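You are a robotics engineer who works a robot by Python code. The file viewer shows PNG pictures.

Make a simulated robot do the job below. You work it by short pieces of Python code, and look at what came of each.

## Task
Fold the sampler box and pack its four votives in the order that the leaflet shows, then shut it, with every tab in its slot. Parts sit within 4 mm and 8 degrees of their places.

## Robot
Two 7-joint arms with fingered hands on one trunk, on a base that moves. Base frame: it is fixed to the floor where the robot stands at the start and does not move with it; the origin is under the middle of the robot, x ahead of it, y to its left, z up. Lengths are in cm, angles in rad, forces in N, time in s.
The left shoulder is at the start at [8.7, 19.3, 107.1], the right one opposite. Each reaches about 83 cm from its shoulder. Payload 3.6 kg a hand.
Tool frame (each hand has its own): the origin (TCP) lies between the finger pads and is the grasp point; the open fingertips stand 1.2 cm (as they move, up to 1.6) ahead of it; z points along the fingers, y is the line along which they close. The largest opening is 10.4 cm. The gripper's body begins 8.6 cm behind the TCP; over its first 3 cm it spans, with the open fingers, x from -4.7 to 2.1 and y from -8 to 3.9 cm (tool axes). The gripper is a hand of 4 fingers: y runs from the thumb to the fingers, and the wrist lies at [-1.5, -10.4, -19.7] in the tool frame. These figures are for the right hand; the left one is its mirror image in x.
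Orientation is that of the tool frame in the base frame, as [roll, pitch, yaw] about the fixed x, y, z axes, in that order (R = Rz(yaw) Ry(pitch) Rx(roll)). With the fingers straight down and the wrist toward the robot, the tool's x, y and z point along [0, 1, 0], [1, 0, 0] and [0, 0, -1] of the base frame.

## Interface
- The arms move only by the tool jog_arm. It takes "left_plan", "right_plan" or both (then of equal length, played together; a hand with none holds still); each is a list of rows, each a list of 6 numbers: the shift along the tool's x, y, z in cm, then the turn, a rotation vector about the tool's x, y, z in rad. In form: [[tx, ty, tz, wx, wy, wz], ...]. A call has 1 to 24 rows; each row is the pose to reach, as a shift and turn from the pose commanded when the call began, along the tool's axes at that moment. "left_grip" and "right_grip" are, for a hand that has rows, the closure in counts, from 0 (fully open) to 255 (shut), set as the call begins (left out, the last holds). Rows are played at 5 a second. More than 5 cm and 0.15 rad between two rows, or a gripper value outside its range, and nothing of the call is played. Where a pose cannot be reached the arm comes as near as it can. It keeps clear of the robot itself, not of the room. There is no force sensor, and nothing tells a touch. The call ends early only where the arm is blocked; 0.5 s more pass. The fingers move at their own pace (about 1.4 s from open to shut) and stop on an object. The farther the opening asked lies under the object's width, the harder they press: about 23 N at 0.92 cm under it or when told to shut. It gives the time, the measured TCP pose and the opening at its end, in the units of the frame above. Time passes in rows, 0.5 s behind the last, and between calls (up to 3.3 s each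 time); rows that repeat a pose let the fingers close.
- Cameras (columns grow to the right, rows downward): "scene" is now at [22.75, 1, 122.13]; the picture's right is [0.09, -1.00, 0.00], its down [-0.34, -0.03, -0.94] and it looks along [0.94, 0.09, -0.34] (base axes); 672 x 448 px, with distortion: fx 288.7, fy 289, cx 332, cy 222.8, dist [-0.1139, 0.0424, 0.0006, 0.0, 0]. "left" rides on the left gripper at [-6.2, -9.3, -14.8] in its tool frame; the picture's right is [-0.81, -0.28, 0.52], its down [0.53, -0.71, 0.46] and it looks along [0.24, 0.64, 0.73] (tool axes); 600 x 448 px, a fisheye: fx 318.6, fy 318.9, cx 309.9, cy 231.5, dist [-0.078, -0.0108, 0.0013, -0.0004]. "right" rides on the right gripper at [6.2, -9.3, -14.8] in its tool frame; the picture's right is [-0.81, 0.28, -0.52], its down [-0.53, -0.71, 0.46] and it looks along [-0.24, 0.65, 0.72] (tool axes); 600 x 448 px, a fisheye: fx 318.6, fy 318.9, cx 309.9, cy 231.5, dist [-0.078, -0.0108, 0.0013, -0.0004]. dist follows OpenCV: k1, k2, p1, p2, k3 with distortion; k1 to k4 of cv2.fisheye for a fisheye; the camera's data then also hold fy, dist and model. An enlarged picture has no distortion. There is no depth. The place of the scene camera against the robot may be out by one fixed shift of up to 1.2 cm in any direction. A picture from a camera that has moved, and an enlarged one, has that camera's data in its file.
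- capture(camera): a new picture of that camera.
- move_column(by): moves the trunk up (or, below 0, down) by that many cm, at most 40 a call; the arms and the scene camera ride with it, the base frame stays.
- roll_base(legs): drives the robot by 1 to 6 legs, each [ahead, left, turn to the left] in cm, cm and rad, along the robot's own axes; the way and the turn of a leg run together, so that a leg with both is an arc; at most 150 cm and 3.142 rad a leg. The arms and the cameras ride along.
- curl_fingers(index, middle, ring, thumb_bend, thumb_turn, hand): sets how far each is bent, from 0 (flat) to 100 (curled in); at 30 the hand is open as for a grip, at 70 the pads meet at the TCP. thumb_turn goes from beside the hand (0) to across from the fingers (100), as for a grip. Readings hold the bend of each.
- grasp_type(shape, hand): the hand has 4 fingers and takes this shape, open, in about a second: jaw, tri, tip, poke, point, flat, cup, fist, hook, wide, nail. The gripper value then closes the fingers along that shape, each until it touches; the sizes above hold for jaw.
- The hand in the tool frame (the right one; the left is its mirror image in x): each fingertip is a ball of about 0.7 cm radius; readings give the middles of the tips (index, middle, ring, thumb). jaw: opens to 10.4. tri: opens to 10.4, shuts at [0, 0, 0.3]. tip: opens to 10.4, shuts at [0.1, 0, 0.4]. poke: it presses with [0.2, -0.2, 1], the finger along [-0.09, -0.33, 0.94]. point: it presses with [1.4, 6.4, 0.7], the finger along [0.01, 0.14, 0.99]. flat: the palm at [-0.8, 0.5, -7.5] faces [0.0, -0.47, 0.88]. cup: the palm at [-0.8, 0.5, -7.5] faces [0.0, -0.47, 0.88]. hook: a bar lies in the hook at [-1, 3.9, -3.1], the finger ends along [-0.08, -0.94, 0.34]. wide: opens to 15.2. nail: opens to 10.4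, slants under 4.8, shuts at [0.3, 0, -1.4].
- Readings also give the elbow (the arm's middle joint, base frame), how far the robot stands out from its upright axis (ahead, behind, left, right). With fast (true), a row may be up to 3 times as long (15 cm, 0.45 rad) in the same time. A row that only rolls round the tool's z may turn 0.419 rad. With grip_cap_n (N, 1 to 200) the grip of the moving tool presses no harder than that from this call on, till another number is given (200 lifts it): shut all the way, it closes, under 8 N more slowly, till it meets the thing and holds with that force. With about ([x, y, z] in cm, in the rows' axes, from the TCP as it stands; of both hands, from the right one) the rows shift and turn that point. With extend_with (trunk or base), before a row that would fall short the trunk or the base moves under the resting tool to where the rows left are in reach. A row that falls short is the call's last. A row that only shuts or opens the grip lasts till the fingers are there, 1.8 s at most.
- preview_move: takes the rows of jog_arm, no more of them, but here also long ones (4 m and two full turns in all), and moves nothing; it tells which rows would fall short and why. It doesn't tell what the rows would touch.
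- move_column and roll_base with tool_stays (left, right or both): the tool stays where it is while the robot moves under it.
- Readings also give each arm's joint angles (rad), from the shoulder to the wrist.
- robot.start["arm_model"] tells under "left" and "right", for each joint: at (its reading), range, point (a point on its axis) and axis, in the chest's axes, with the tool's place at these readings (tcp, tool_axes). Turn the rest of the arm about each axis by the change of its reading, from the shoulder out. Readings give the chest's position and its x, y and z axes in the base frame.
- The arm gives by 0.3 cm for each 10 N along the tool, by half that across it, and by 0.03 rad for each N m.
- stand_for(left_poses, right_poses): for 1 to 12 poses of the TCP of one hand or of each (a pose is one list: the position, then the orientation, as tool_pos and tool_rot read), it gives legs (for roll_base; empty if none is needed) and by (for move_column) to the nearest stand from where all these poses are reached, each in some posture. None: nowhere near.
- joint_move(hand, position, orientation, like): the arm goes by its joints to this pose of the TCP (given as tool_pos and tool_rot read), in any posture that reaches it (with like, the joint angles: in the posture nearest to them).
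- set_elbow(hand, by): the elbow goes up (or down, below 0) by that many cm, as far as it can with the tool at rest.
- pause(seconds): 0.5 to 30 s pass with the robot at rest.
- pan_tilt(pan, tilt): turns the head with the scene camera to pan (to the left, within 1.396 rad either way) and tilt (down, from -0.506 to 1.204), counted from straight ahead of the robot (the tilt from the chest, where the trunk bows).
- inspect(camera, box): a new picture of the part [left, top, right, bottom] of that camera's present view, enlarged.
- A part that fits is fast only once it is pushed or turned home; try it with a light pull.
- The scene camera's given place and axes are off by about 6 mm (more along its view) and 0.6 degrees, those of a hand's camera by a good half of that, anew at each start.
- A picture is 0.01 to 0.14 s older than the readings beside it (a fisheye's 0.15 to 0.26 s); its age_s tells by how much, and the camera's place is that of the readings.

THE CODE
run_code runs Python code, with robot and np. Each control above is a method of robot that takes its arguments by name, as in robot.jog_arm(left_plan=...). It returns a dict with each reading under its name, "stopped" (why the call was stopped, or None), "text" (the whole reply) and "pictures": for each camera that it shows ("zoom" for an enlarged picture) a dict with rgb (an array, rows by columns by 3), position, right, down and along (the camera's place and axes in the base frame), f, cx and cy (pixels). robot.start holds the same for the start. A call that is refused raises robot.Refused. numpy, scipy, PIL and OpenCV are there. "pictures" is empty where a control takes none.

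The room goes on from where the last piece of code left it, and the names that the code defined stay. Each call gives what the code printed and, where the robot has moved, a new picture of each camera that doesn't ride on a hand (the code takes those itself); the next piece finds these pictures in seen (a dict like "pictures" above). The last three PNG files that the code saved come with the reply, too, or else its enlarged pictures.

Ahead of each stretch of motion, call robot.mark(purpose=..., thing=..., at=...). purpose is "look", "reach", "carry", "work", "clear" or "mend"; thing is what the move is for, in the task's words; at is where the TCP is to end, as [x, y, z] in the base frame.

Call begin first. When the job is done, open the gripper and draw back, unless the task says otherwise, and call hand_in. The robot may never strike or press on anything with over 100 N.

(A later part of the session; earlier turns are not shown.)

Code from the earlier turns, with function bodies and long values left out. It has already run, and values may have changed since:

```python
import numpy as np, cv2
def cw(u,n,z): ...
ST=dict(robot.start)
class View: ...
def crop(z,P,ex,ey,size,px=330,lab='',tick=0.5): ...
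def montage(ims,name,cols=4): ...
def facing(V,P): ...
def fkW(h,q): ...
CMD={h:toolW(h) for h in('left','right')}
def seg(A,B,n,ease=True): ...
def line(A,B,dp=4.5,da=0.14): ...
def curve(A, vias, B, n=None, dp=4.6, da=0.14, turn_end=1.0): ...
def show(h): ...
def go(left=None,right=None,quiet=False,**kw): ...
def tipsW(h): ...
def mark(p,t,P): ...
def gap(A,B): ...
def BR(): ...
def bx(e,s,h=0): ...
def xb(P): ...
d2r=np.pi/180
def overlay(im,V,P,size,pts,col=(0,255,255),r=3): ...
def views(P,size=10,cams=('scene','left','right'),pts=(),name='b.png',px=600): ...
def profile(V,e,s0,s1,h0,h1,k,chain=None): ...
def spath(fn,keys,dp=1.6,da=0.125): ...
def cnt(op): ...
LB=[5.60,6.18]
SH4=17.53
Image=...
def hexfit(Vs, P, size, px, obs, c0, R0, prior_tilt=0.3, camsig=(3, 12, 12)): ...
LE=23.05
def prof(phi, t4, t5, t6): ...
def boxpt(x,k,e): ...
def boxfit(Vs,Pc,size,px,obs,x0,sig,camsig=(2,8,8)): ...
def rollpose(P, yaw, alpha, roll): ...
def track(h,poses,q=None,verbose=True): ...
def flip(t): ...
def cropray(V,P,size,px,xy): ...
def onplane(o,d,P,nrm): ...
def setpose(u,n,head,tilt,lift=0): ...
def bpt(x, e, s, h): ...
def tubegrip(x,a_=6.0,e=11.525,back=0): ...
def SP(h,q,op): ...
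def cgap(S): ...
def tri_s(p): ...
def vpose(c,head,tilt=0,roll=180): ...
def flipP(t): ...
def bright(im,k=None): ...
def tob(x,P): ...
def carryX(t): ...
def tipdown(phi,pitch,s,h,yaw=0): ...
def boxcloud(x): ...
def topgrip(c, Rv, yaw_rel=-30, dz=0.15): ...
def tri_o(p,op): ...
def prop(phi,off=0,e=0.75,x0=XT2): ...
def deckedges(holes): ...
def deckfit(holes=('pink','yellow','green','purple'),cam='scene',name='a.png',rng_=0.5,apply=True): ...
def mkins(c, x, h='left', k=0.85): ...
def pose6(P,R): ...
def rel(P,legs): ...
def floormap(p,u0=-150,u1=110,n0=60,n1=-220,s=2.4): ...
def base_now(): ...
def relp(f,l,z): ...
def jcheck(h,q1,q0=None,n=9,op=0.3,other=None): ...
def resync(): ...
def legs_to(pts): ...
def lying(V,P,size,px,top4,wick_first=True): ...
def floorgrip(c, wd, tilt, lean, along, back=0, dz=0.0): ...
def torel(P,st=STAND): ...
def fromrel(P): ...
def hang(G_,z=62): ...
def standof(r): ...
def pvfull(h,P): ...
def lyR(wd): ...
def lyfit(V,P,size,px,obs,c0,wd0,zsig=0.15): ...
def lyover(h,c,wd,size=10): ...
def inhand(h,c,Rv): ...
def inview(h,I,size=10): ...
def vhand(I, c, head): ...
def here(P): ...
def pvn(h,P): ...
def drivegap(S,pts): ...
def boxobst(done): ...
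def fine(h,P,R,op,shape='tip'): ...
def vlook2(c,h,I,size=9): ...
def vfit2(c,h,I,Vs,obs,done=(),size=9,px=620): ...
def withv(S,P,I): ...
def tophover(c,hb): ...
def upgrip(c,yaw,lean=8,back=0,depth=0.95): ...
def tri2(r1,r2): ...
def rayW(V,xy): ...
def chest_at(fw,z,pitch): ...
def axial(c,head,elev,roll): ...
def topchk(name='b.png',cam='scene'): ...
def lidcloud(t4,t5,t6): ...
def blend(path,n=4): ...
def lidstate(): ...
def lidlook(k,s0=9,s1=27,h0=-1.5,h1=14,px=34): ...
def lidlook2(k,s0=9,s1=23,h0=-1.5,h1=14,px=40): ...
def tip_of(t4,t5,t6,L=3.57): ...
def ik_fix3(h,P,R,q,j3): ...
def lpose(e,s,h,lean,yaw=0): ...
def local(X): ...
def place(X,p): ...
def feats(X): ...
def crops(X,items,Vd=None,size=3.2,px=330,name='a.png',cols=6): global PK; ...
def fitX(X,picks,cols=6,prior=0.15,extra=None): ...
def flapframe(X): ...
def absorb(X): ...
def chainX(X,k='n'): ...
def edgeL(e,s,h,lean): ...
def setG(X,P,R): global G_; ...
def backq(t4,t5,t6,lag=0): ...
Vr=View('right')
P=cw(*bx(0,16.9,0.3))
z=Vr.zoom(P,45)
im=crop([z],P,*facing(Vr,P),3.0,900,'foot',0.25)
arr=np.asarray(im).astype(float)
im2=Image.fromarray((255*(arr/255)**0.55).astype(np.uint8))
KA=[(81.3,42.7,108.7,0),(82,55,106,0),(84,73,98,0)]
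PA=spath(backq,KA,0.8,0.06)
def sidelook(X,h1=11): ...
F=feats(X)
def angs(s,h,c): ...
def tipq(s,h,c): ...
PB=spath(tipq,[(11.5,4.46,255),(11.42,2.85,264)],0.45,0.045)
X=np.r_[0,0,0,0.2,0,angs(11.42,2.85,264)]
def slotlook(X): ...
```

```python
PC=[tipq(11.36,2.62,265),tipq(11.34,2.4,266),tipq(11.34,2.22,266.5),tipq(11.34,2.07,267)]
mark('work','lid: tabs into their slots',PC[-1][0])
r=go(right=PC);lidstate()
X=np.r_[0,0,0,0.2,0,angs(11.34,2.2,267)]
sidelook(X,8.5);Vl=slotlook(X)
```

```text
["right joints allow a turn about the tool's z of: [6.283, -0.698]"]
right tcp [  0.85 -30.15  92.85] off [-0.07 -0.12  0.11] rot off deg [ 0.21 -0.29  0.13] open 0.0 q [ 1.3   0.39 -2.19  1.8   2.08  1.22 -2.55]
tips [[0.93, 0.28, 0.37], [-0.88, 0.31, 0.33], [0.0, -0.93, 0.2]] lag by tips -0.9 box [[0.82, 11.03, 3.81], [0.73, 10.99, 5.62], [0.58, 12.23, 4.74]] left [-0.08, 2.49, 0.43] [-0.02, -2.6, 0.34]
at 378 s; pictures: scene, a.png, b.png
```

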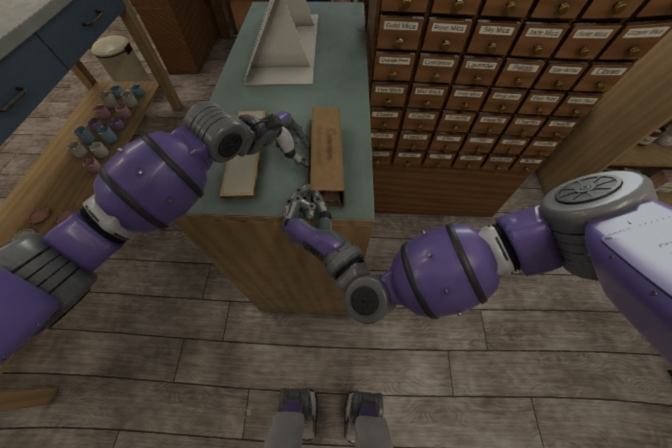

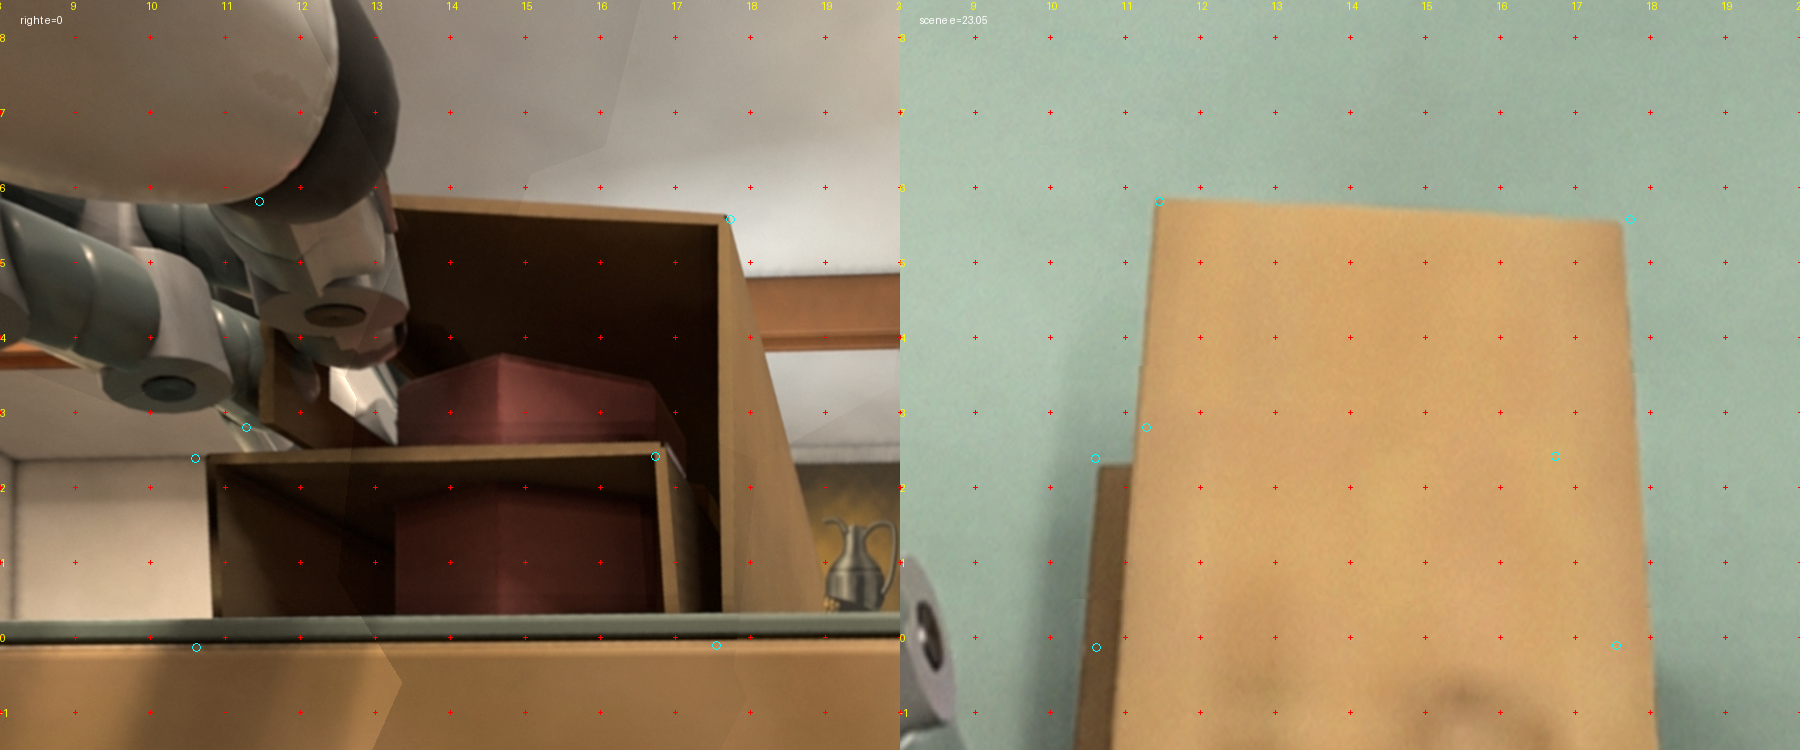

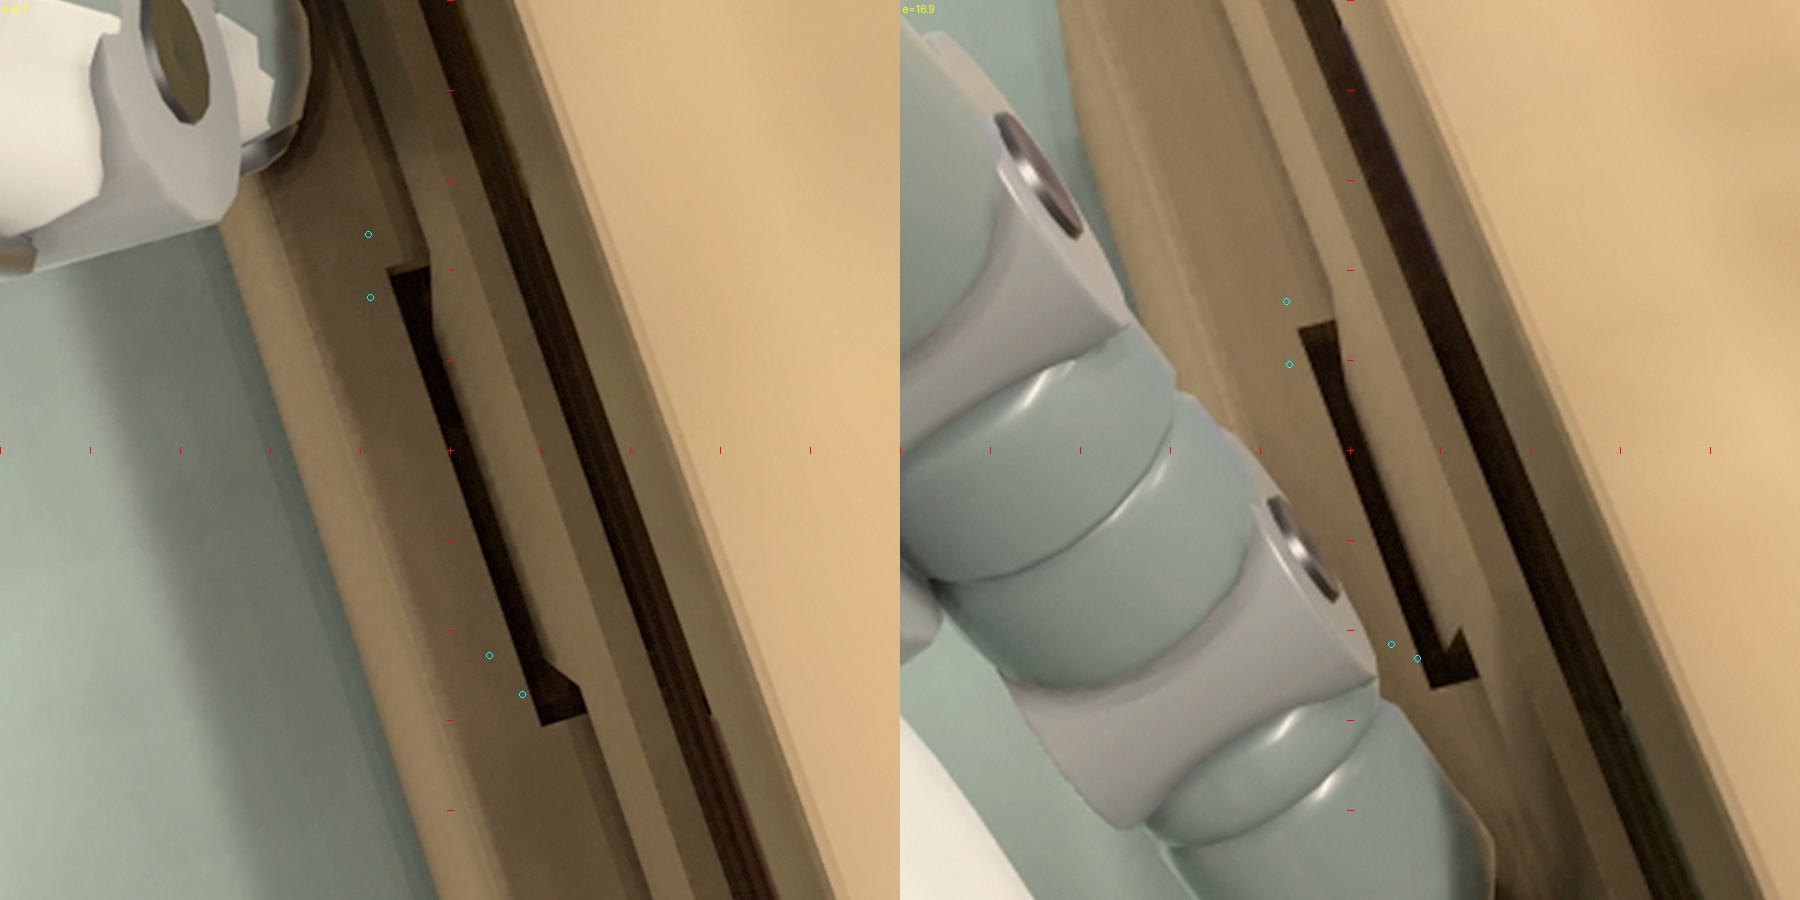

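```python
PD=[tipq(11.33,1.92,268),tipq(11.32,1.76,269),tipq(11.32,1.62,269.5),tipq(11.32,1.55,269.5)]
mark('work','lid: press the tabs home',PD[-1][0])
r=go(right=PD);lidstate()
X=np.r_[0,0,0,0.2,0,angs(11.35,1.85,270)]
sidelook(X,7.5);Vl=slotlook(X)
```

```text
["right joints allow a turn about the tool's z of: [6.283, -0.524]"]
right tcp [  0.75 -30.03  92.3 ] off [-0.15 -0.13  0.08] rot off deg [ 0.41 -0.27  0.06] open 0.0 q [ 1.3   0.38 -2.19  1.79  2.1   1.22 -2.6 ]
tips [[0.83, 0.25, 0.4], [-0.88, 0.31, 0.33], [-0.03, -0.85, 0.27]] lag by tips -2.0 box [[0.77, 10.97, 3.35], [0.65, 10.83, 5.06], [0.57, 12.02, 4.25]] left [-0.08, 2.49, 0.43] [-0.02, -2.6, 0.34]
at 379 s; pictures: scene, a.png, b.png
```

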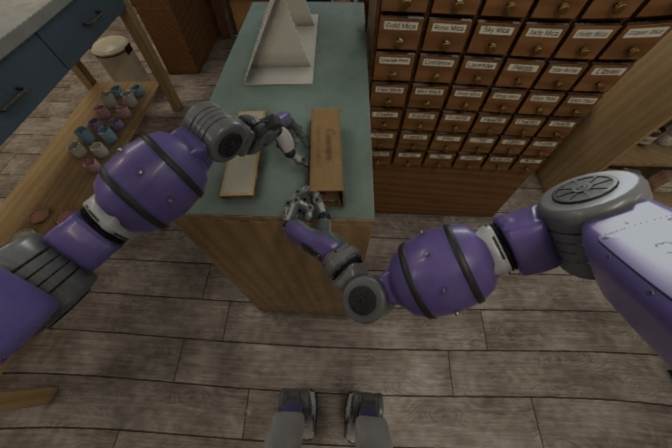

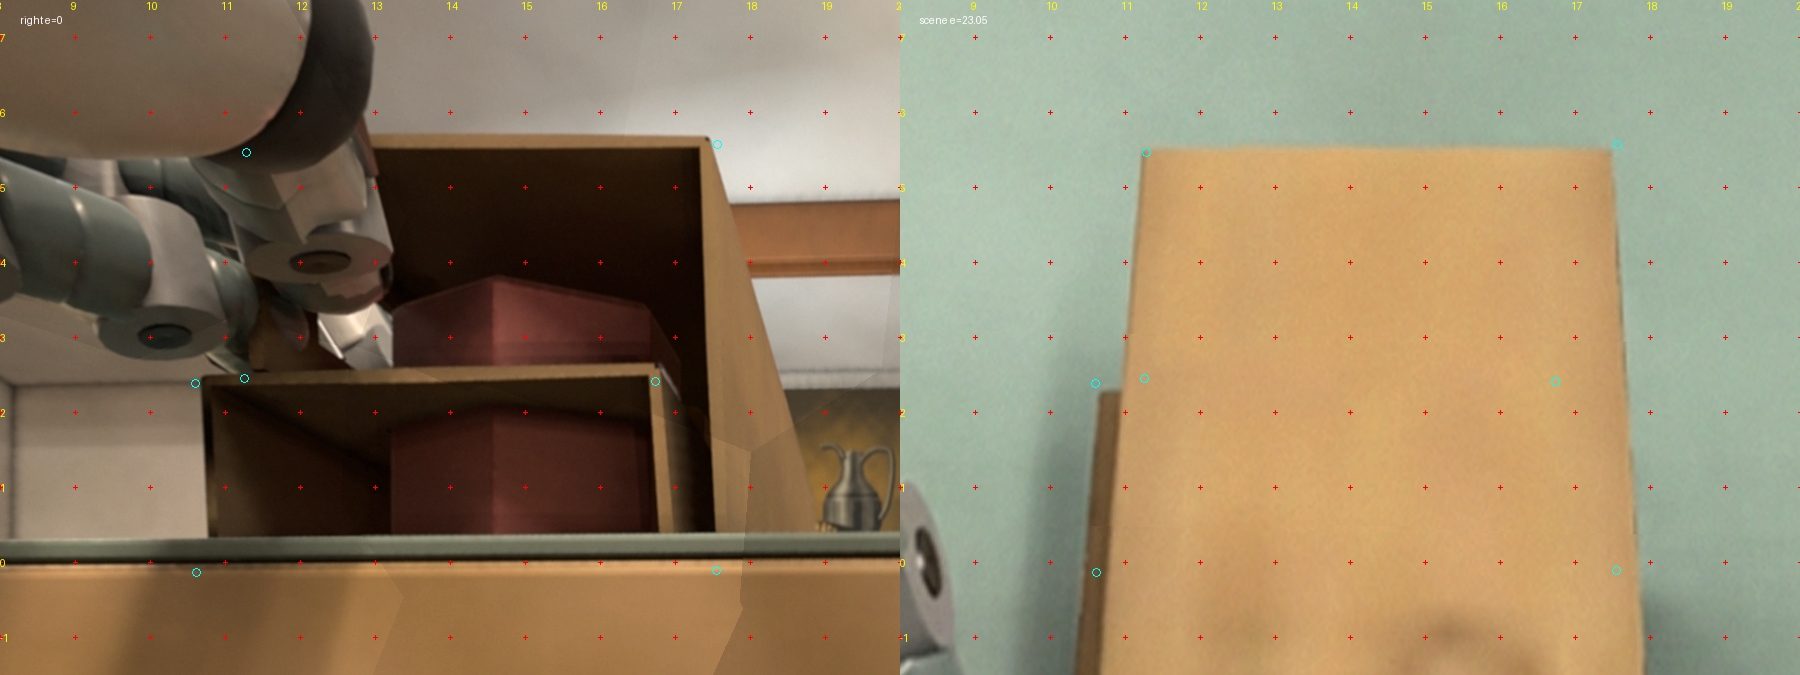

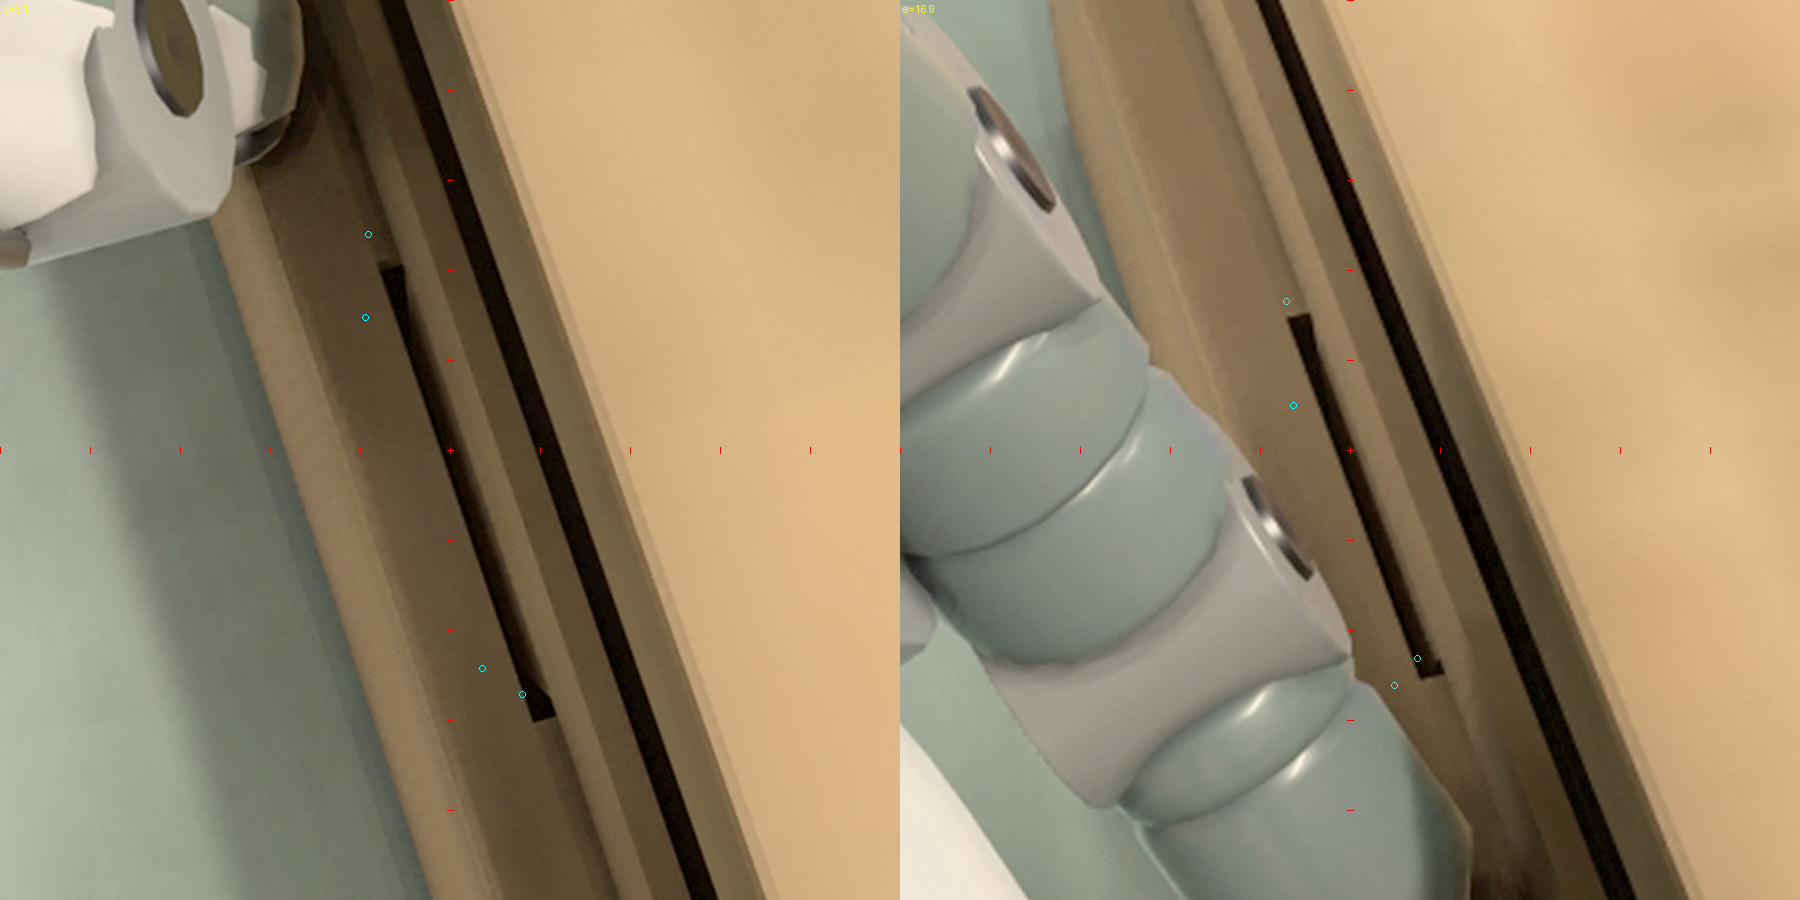

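```python
A1=edgeL(11.5,9.9,3.9,32);A2=edgeL(11.5,9.3,8.2,26);A3=edgeL(11.5,11.8,7.3,20);A4=edgeL(11.5,11.8,6.45,20);A5=edgeL(11.5,11.8,6.05,20)
up=[edgeL(11.5,10.15,3.5,32),A1]
over=curve(A1,[A2[0]+[0,0,-0.3],edgeL(11.5,11.0,8.6,22)[0]],A3,dp=1.5,da=0.1)
dn=seg(A3,A4,2)+seg(A4,A5,2)
Fr=fine('right',*CMD['right'],0.2,'tri');LC=lidcloud(90,90,90)
for p in up+over+dn:
    F=fine('left',*p,9.3,'tip');print(xb(p[0]+p[1]@[0.03,0,0.35]).round(1),'lid',gap(F,LC)[0],'right',gap(F,Fr)[0])
print(pvn('left',up+over+dn))
```

```text
[11.5 10.1  3.5] lid 0.4 right 3.0
[11.5  9.9  3.9] lid 0.6 right 3.2
[11.5  9.8  5.3] lid 0.7 right 3.6
[11.5  9.9  6.6] lid 1.0 right 4.1
[11.5 10.3  7.6] lid 1.5 right 4.4
[11.5 10.9  7.9] lid 1.6 right 4.6
[11.5 11.5  7.7] lid 1.4 right 4.6
[11.5 11.8  7.3] lid 1.0 right 4.5
[11.5 11.8  6.9] lid 0.6 right 4.4
[11.5 11.8  6.5] lid 0.2 right 4.2
[11.5 11.8  6.2] lid 0.1 right 4.1
[11.5 11.8  6. ] lid -0.1 right 4.0
every row is in reach
at 379 s; pictures: scene
```

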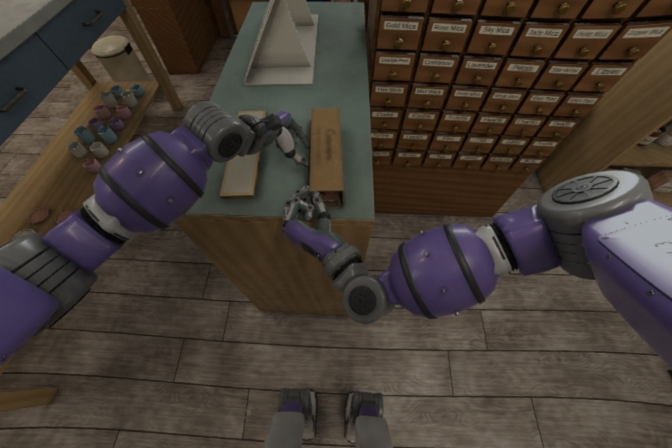

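```python
mark('work','lid: press it home over both tabs',A5[0])
r=go(left=up+over+dn,left_grip=cnt(9.3));lidstate();print('left tips',xb(tipsW('left'))[[0,3]].round(2));show('right')
sidelook(X,8.5)
views(bx(11.5,12,4.5),26,cams=('scene','left'),px=900);
```

```text
["left joints allow a turn about the tool's z of: [2.094, -2.269]"]
left tcp [ 12.08 -29.7   94.68] off [0.15 0.01 0.17] rot off deg [-0.16 -0.1  -0.06] open 9.25 q [ 0.99  0.53 -0.87  1.73  0.53 -1.17  1.07]
tips [[0.88, 0.25, 0.42], [-0.88, 0.31, 0.33], [-0.03, -0.85, 0.27]] lag by tips -2.0 box [[0.79, 10.96, 3.27], [0.65, 10.82, 5.03], [0.57, 12.01, 4.22]] left [-0.04, 5.32, 0.35] [-0.02, -5.51, 0.37]
left tips [[16.97 11.87  6.25]
 [ 6.14 11.85  6.21]]
right tcp [  0.76 -30.02  92.27] off [-0.15 -0.12  0.05] rot off deg [ 0.41 -0.27  0.06] open 0.0 q [ 1.3   0.38 -2.19  1.79  2.1   1.22 -2.6 ]
at 382 s; pictures: scene, a.png, b.png
```

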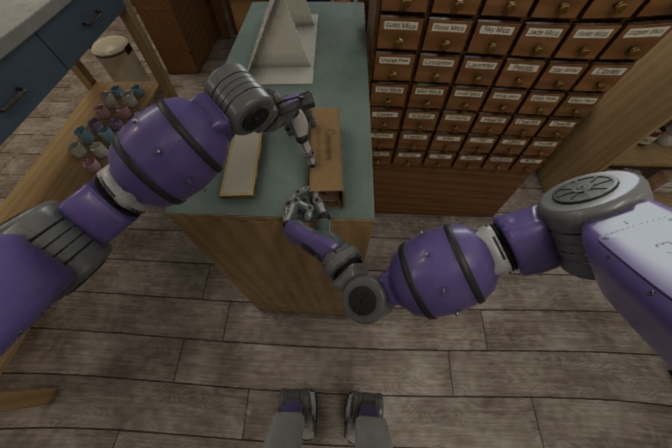

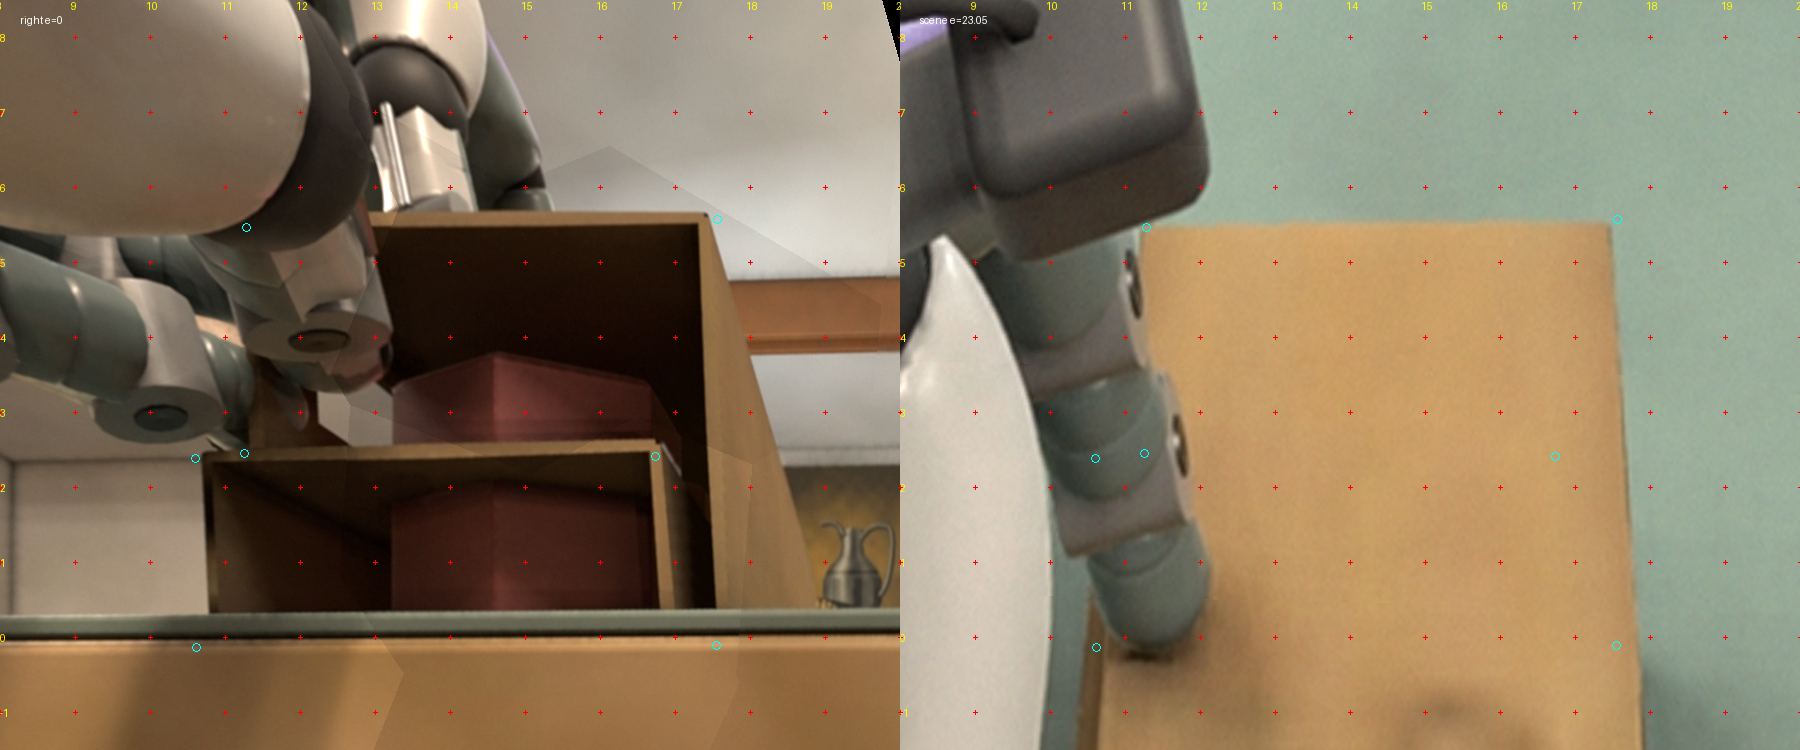

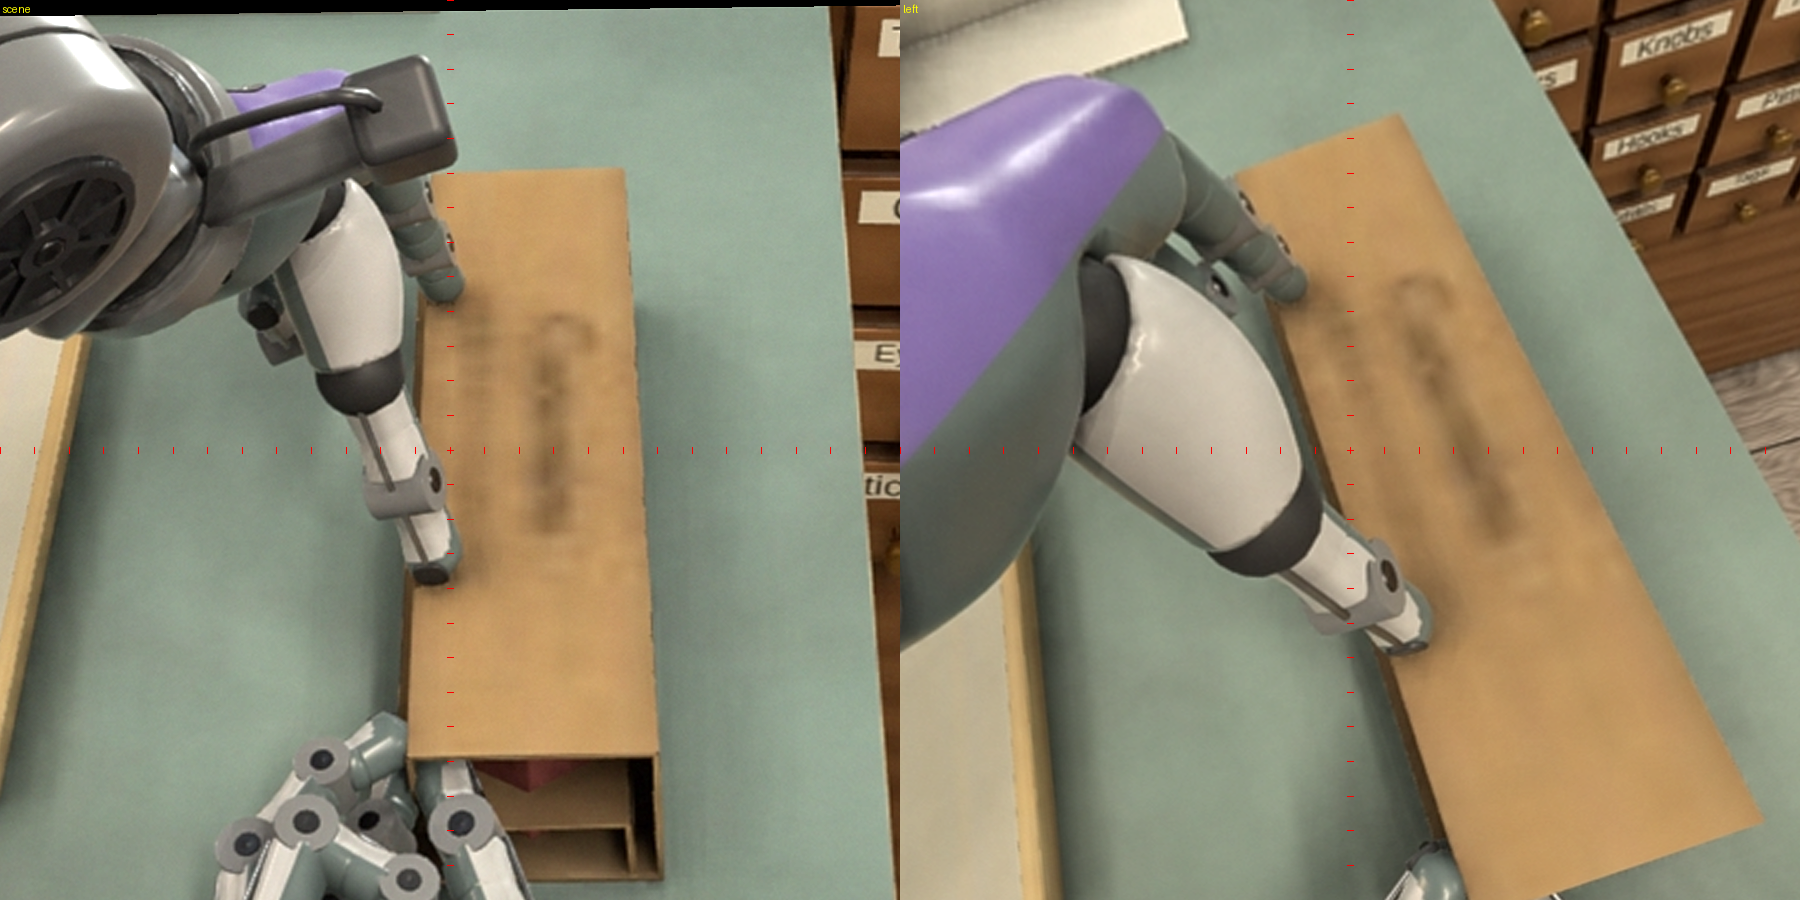

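```python
A6=edgeL(11.5,11.8,5.85,20)
r=go(left=[A6])
P,R=CMD['right'];ex=BR()@[1,0,0]
back=[(P,R),(P,R)]+seg((P,R),(P-ex*7,R),4)
print(pvn('right',back))
mark('clear','let go of the flap',back[-1][0])
r=go(right=back,right_grip=cnt(1.1));print(ST['right_fingertips']);show('left')
sidelook(X,8.5)
views(bx(11.5,12,4.5),26,cams=('scene','left'),px=900);
```

```text
["left joints allow a turn about the tool's z of: [2.094, -2.269]"]
left tcp [ 12.07 -29.66  94.66] off [0.14 0.06 0.35] rot off deg [-0.33 -0.11  0.  ] open 9.25 q [ 0.99  0.53 -0.87  1.73  0.54 -1.17  1.07]
every row is in reach
["right joints allow a turn about the tool's z of: [3.142, -0.524]"]
right tcp [ -6.11 -30.55  92.2 ] off [-0.04 -0.1  -0.02] rot off deg [ 0.22 -0.21 -0.06] open 1.21 q [ 1.21  0.39 -2.24  1.93  2.04  1.35 -2.73]
[[0.92, 1.3, 0.42], [-0.85, 1.26, 0.33], [-2.5, -0.76, -5.54], [0.01, -1.42, 0.25]]
left tcp [ 12.04 -29.72  94.66] off [0.12 0.   0.35] rot off deg [-0.12  0.13  0.09] open 9.25 q [ 0.99  0.53 -0.87  1.72  0.54 -1.17  1.07]
at 385 s; pictures: scene, a.png, b.png
```

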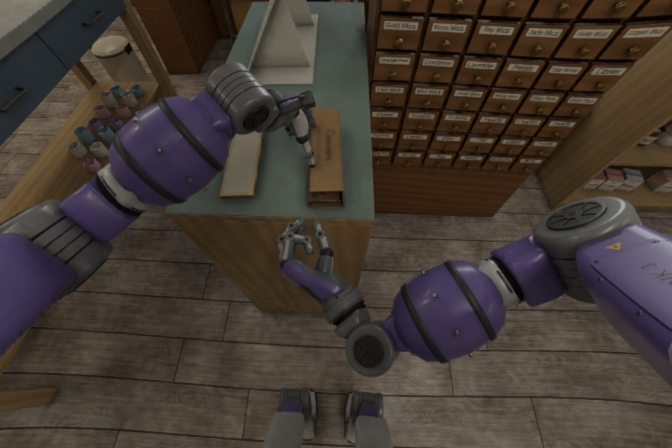

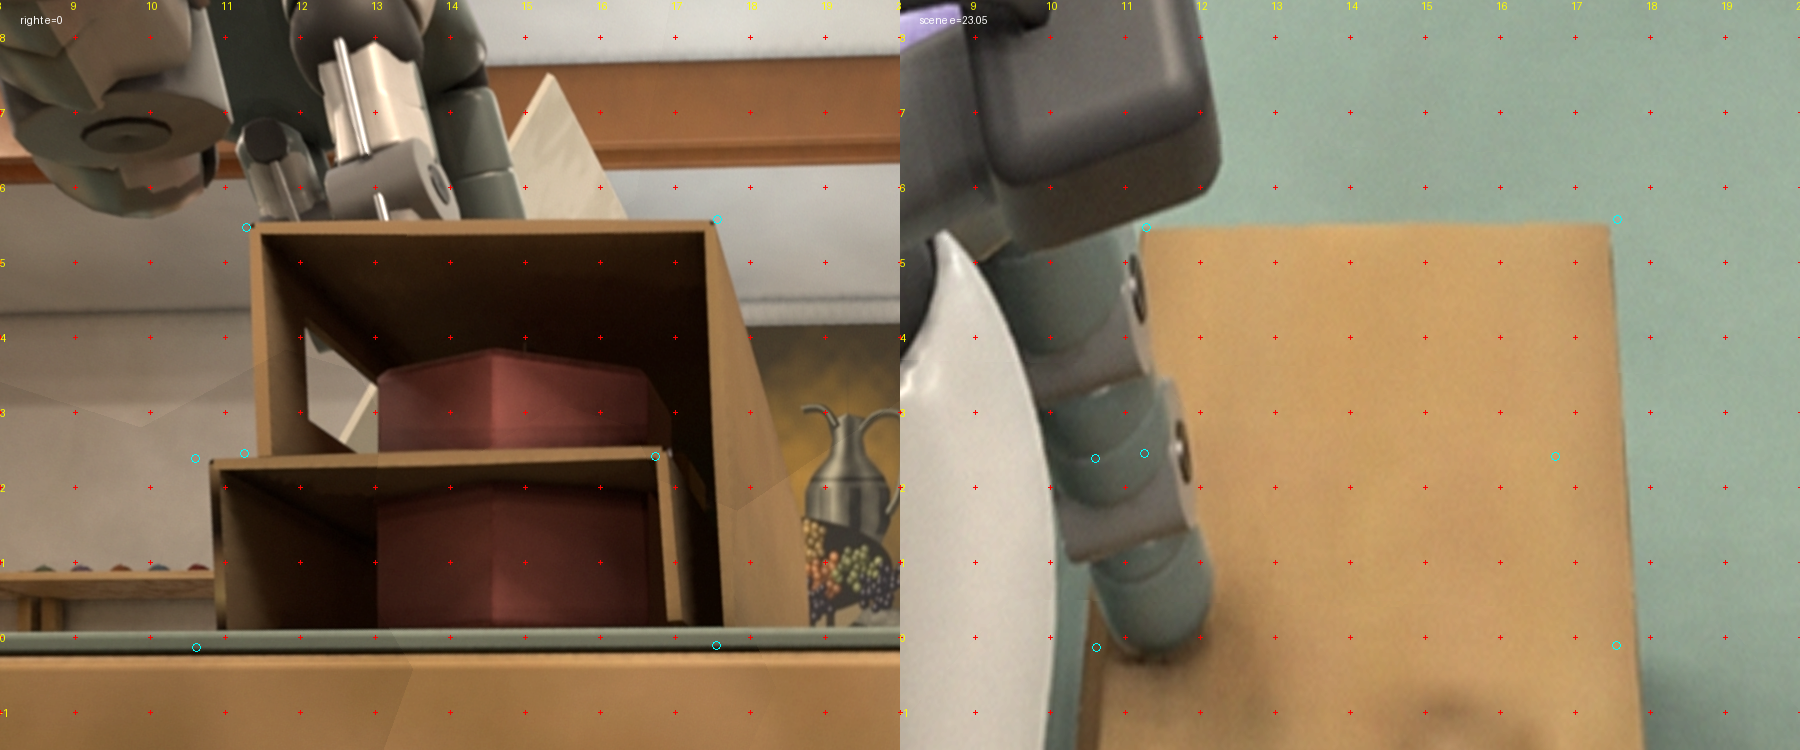

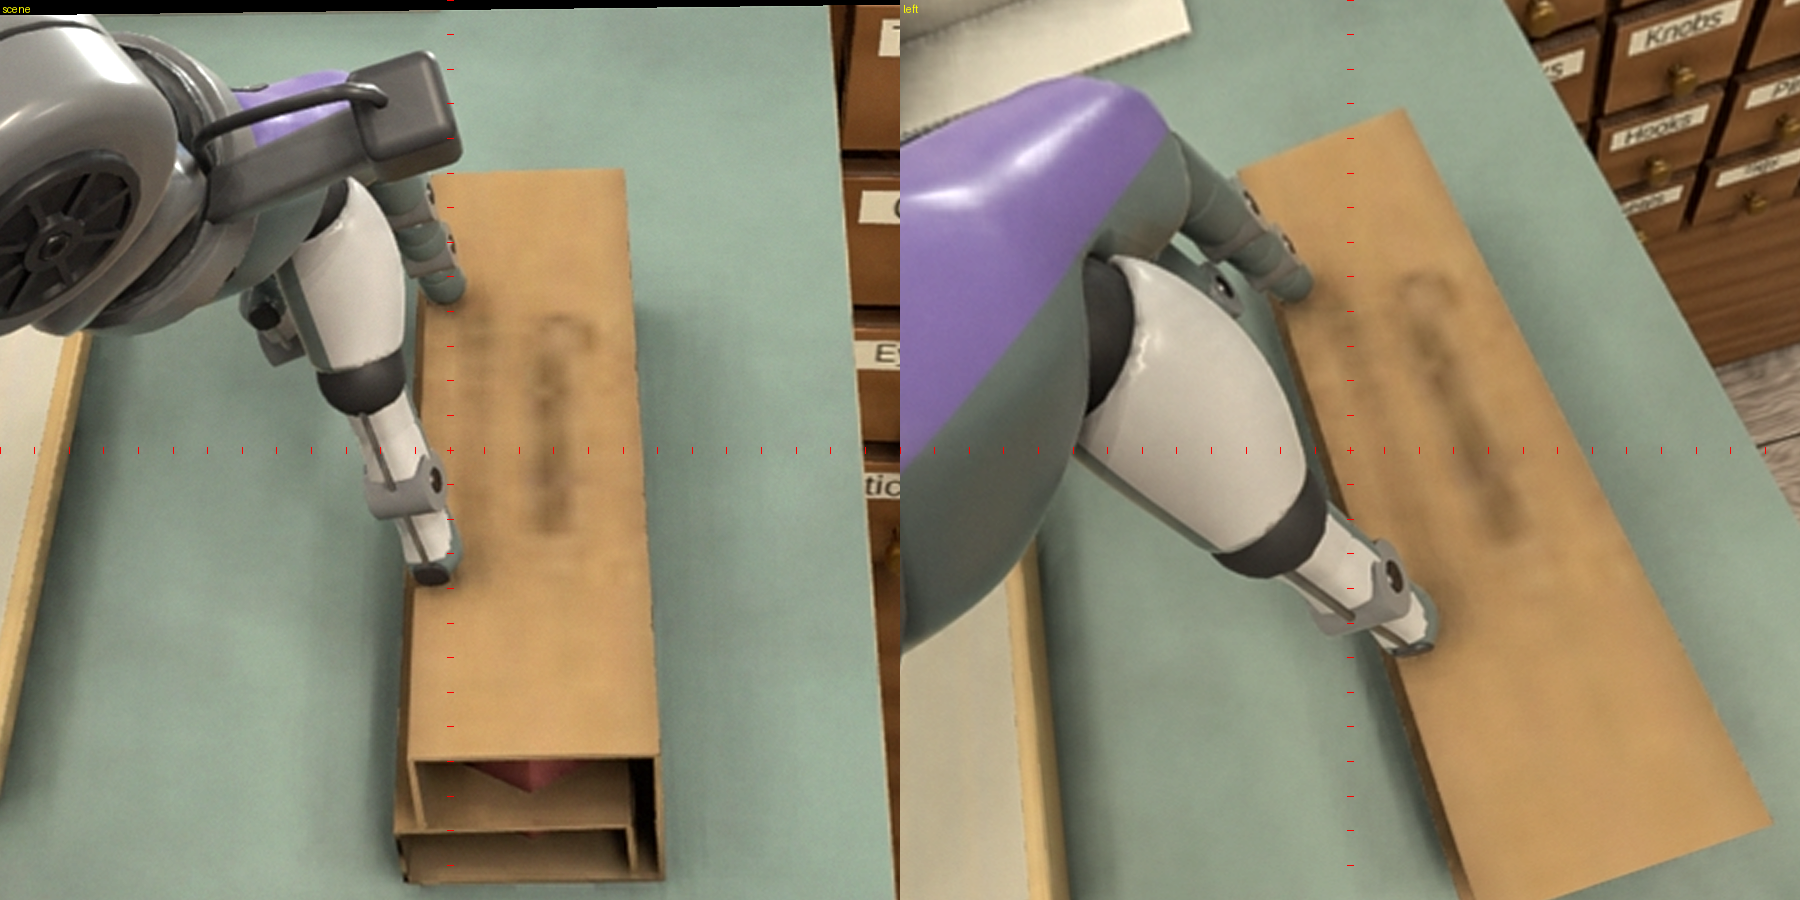

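```python
A7=edgeL(11.5,11.8,7.3,20)
mark('clear','ease off the lid',A7[0])
r=go(left=[edgeL(11.5,11.8,6.2,20),edgeL(11.5,11.8,6.6,20),A7])
sidelook(X,8.5)
views(bx(11.5,12,4.5),26,cams=('scene','left'),px=900);
```

```text
["left joints allow a turn about the tool's z of: [2.269, -2.269]"]
left tcp [ 12.13 -29.58  95.98] off [0.2  0.13 0.22] rot off deg [ 0.29  0.05 -0.04] open 9.1 q [ 1.01  0.53 -0.86  1.75  0.55 -1.2   1.07]
at 386 s; pictures: scene, a.png, b.png
```

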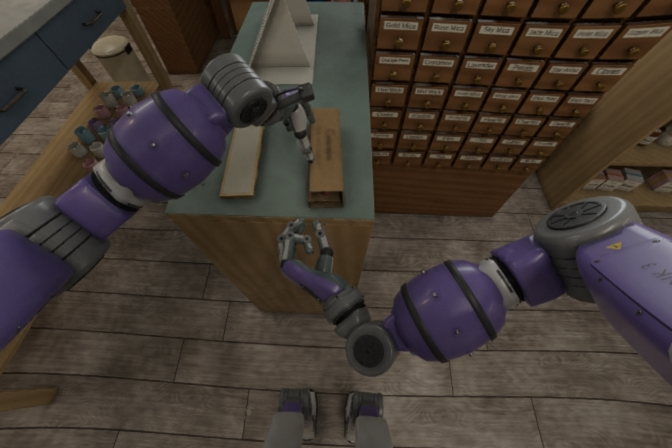

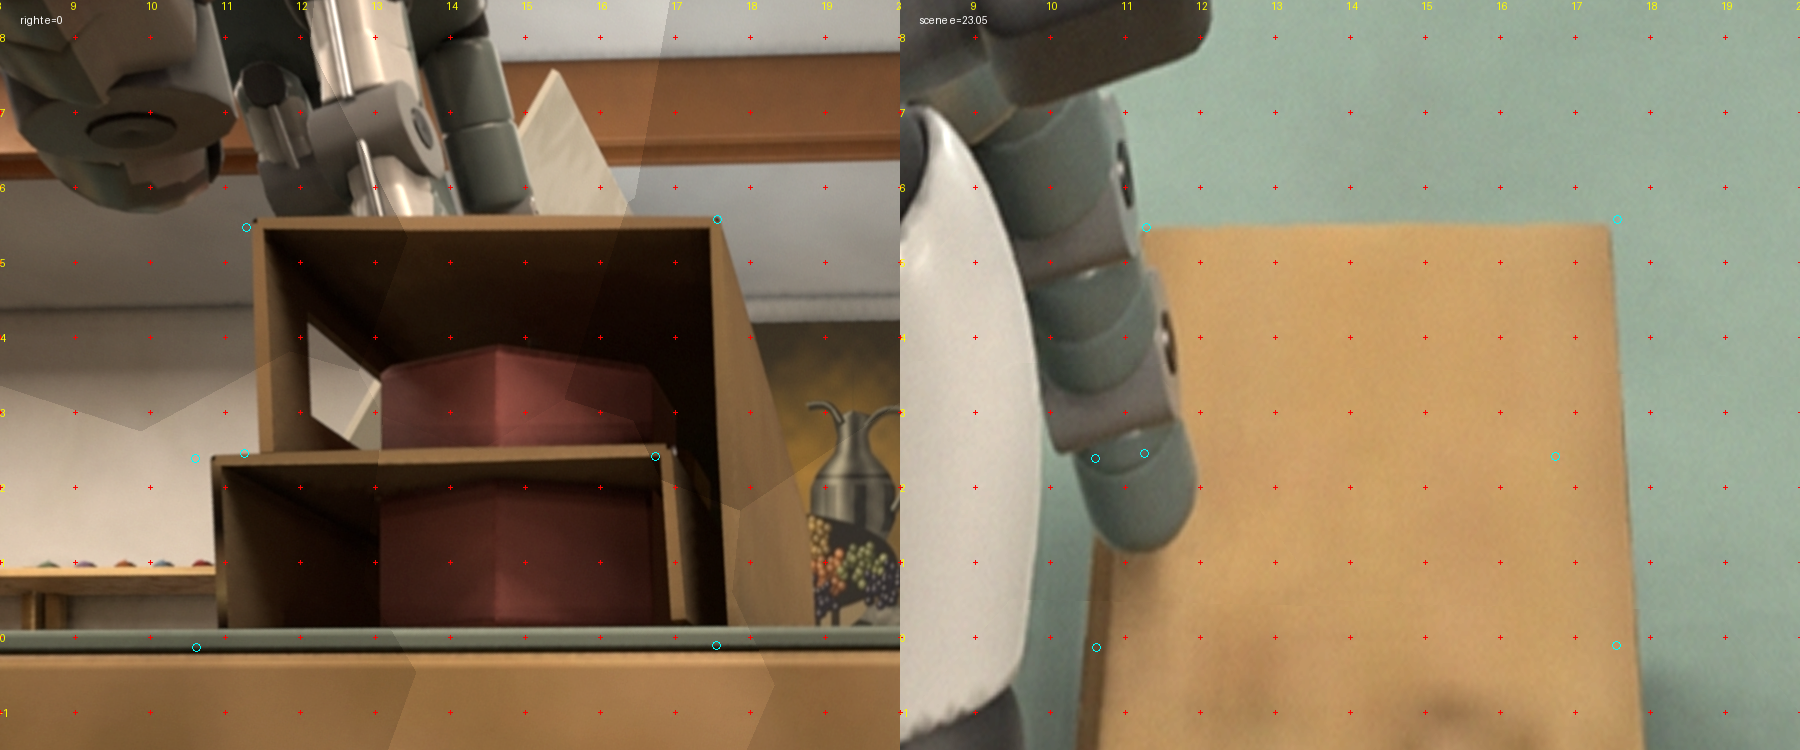

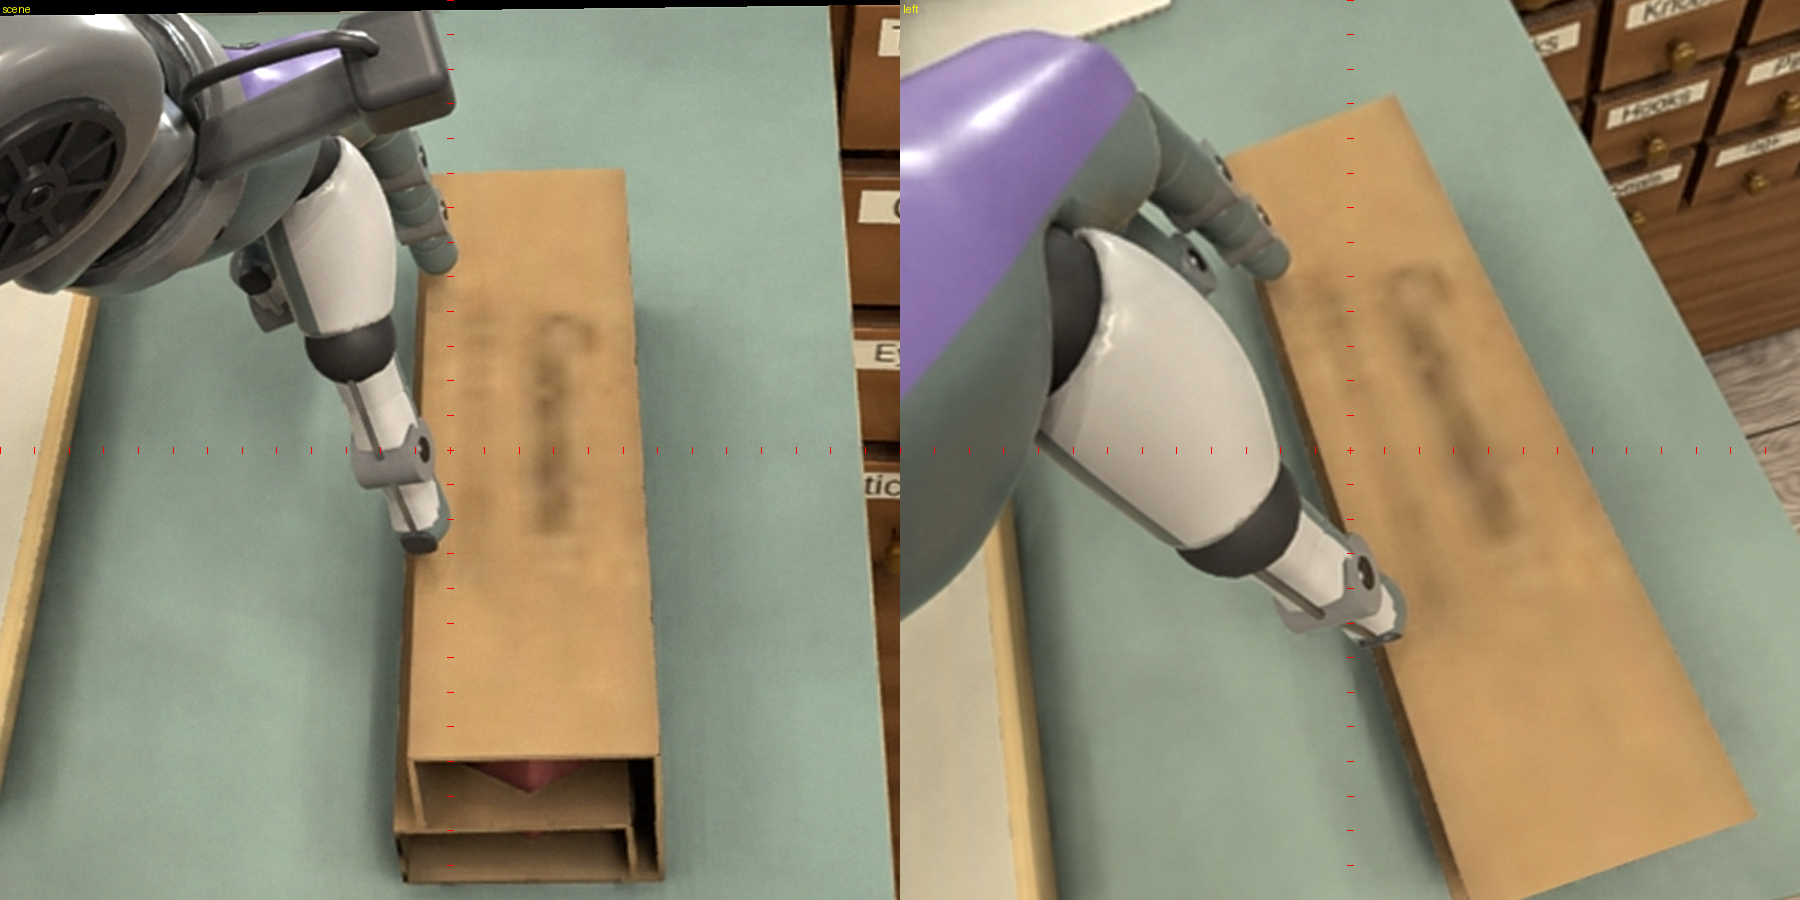

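```python
P,R=CMD['right'];cam=xb(P+R@[6.2,-9.3,-14.8]).ravel();print(cam.round(1))
Rr=R;Pr=P+(bx(-22,19.0,6.0)-bx(*cam))
PR=line((P,R),(Pr,Rr),2.0)
Lend=edgeL(12.5,0.5,12,50)
PLx=curve(CMD['left'],[edgeL(11.6,9.5,10.5,30)[0]],Lend,dp=3.0,da=0.13)
n=max(len(PR),len(PLx));PR=seg((P,R),(Pr,Rr),n)
print(n,pvn('right',PR),pvn('left',PLx));ql=track('left',PLx)
for p in PLx:
    F=fine('left',*p,10.4,'tip');print(gap(F,lidcloud(90,90,90))[0],cgap(F),end=' | ')
print('cam',xb(Lend[0]+Lend[1]@[-6.2,-9.3,-14.8]).round(1),'elbow',fkW('left',ql[-1])[2][3].round(1))
F=fine('right',Pr,Rr,10.4,'tri');print(gap(F,lidcloud(90,90,90)),cgap(F),gap(F,fine('left',*Lend,10.4,'tip')))
```

```text
[-21.5  20.1  -2. ]
6 every row is in reach every row is in reach
max err 0.0 min margin 0.73 max step 0.21 end q [ 0.86  0.93 -0.69  1.66  1.43 -0.63  0.66]
1.8 7.5 | 3.0 8.5 | 4.9 9.5 | 7.3 10.4 | 9.7 11.0 | 11.8 11.5 | cam [ 3.2 -7.1 26.5] elbow [-26.6   7.5 112.1]
(np.float64(9.0), 0, 168) 11.5 (np.float64(11.7), 21, 2)
at 386 s; pictures: scene
```

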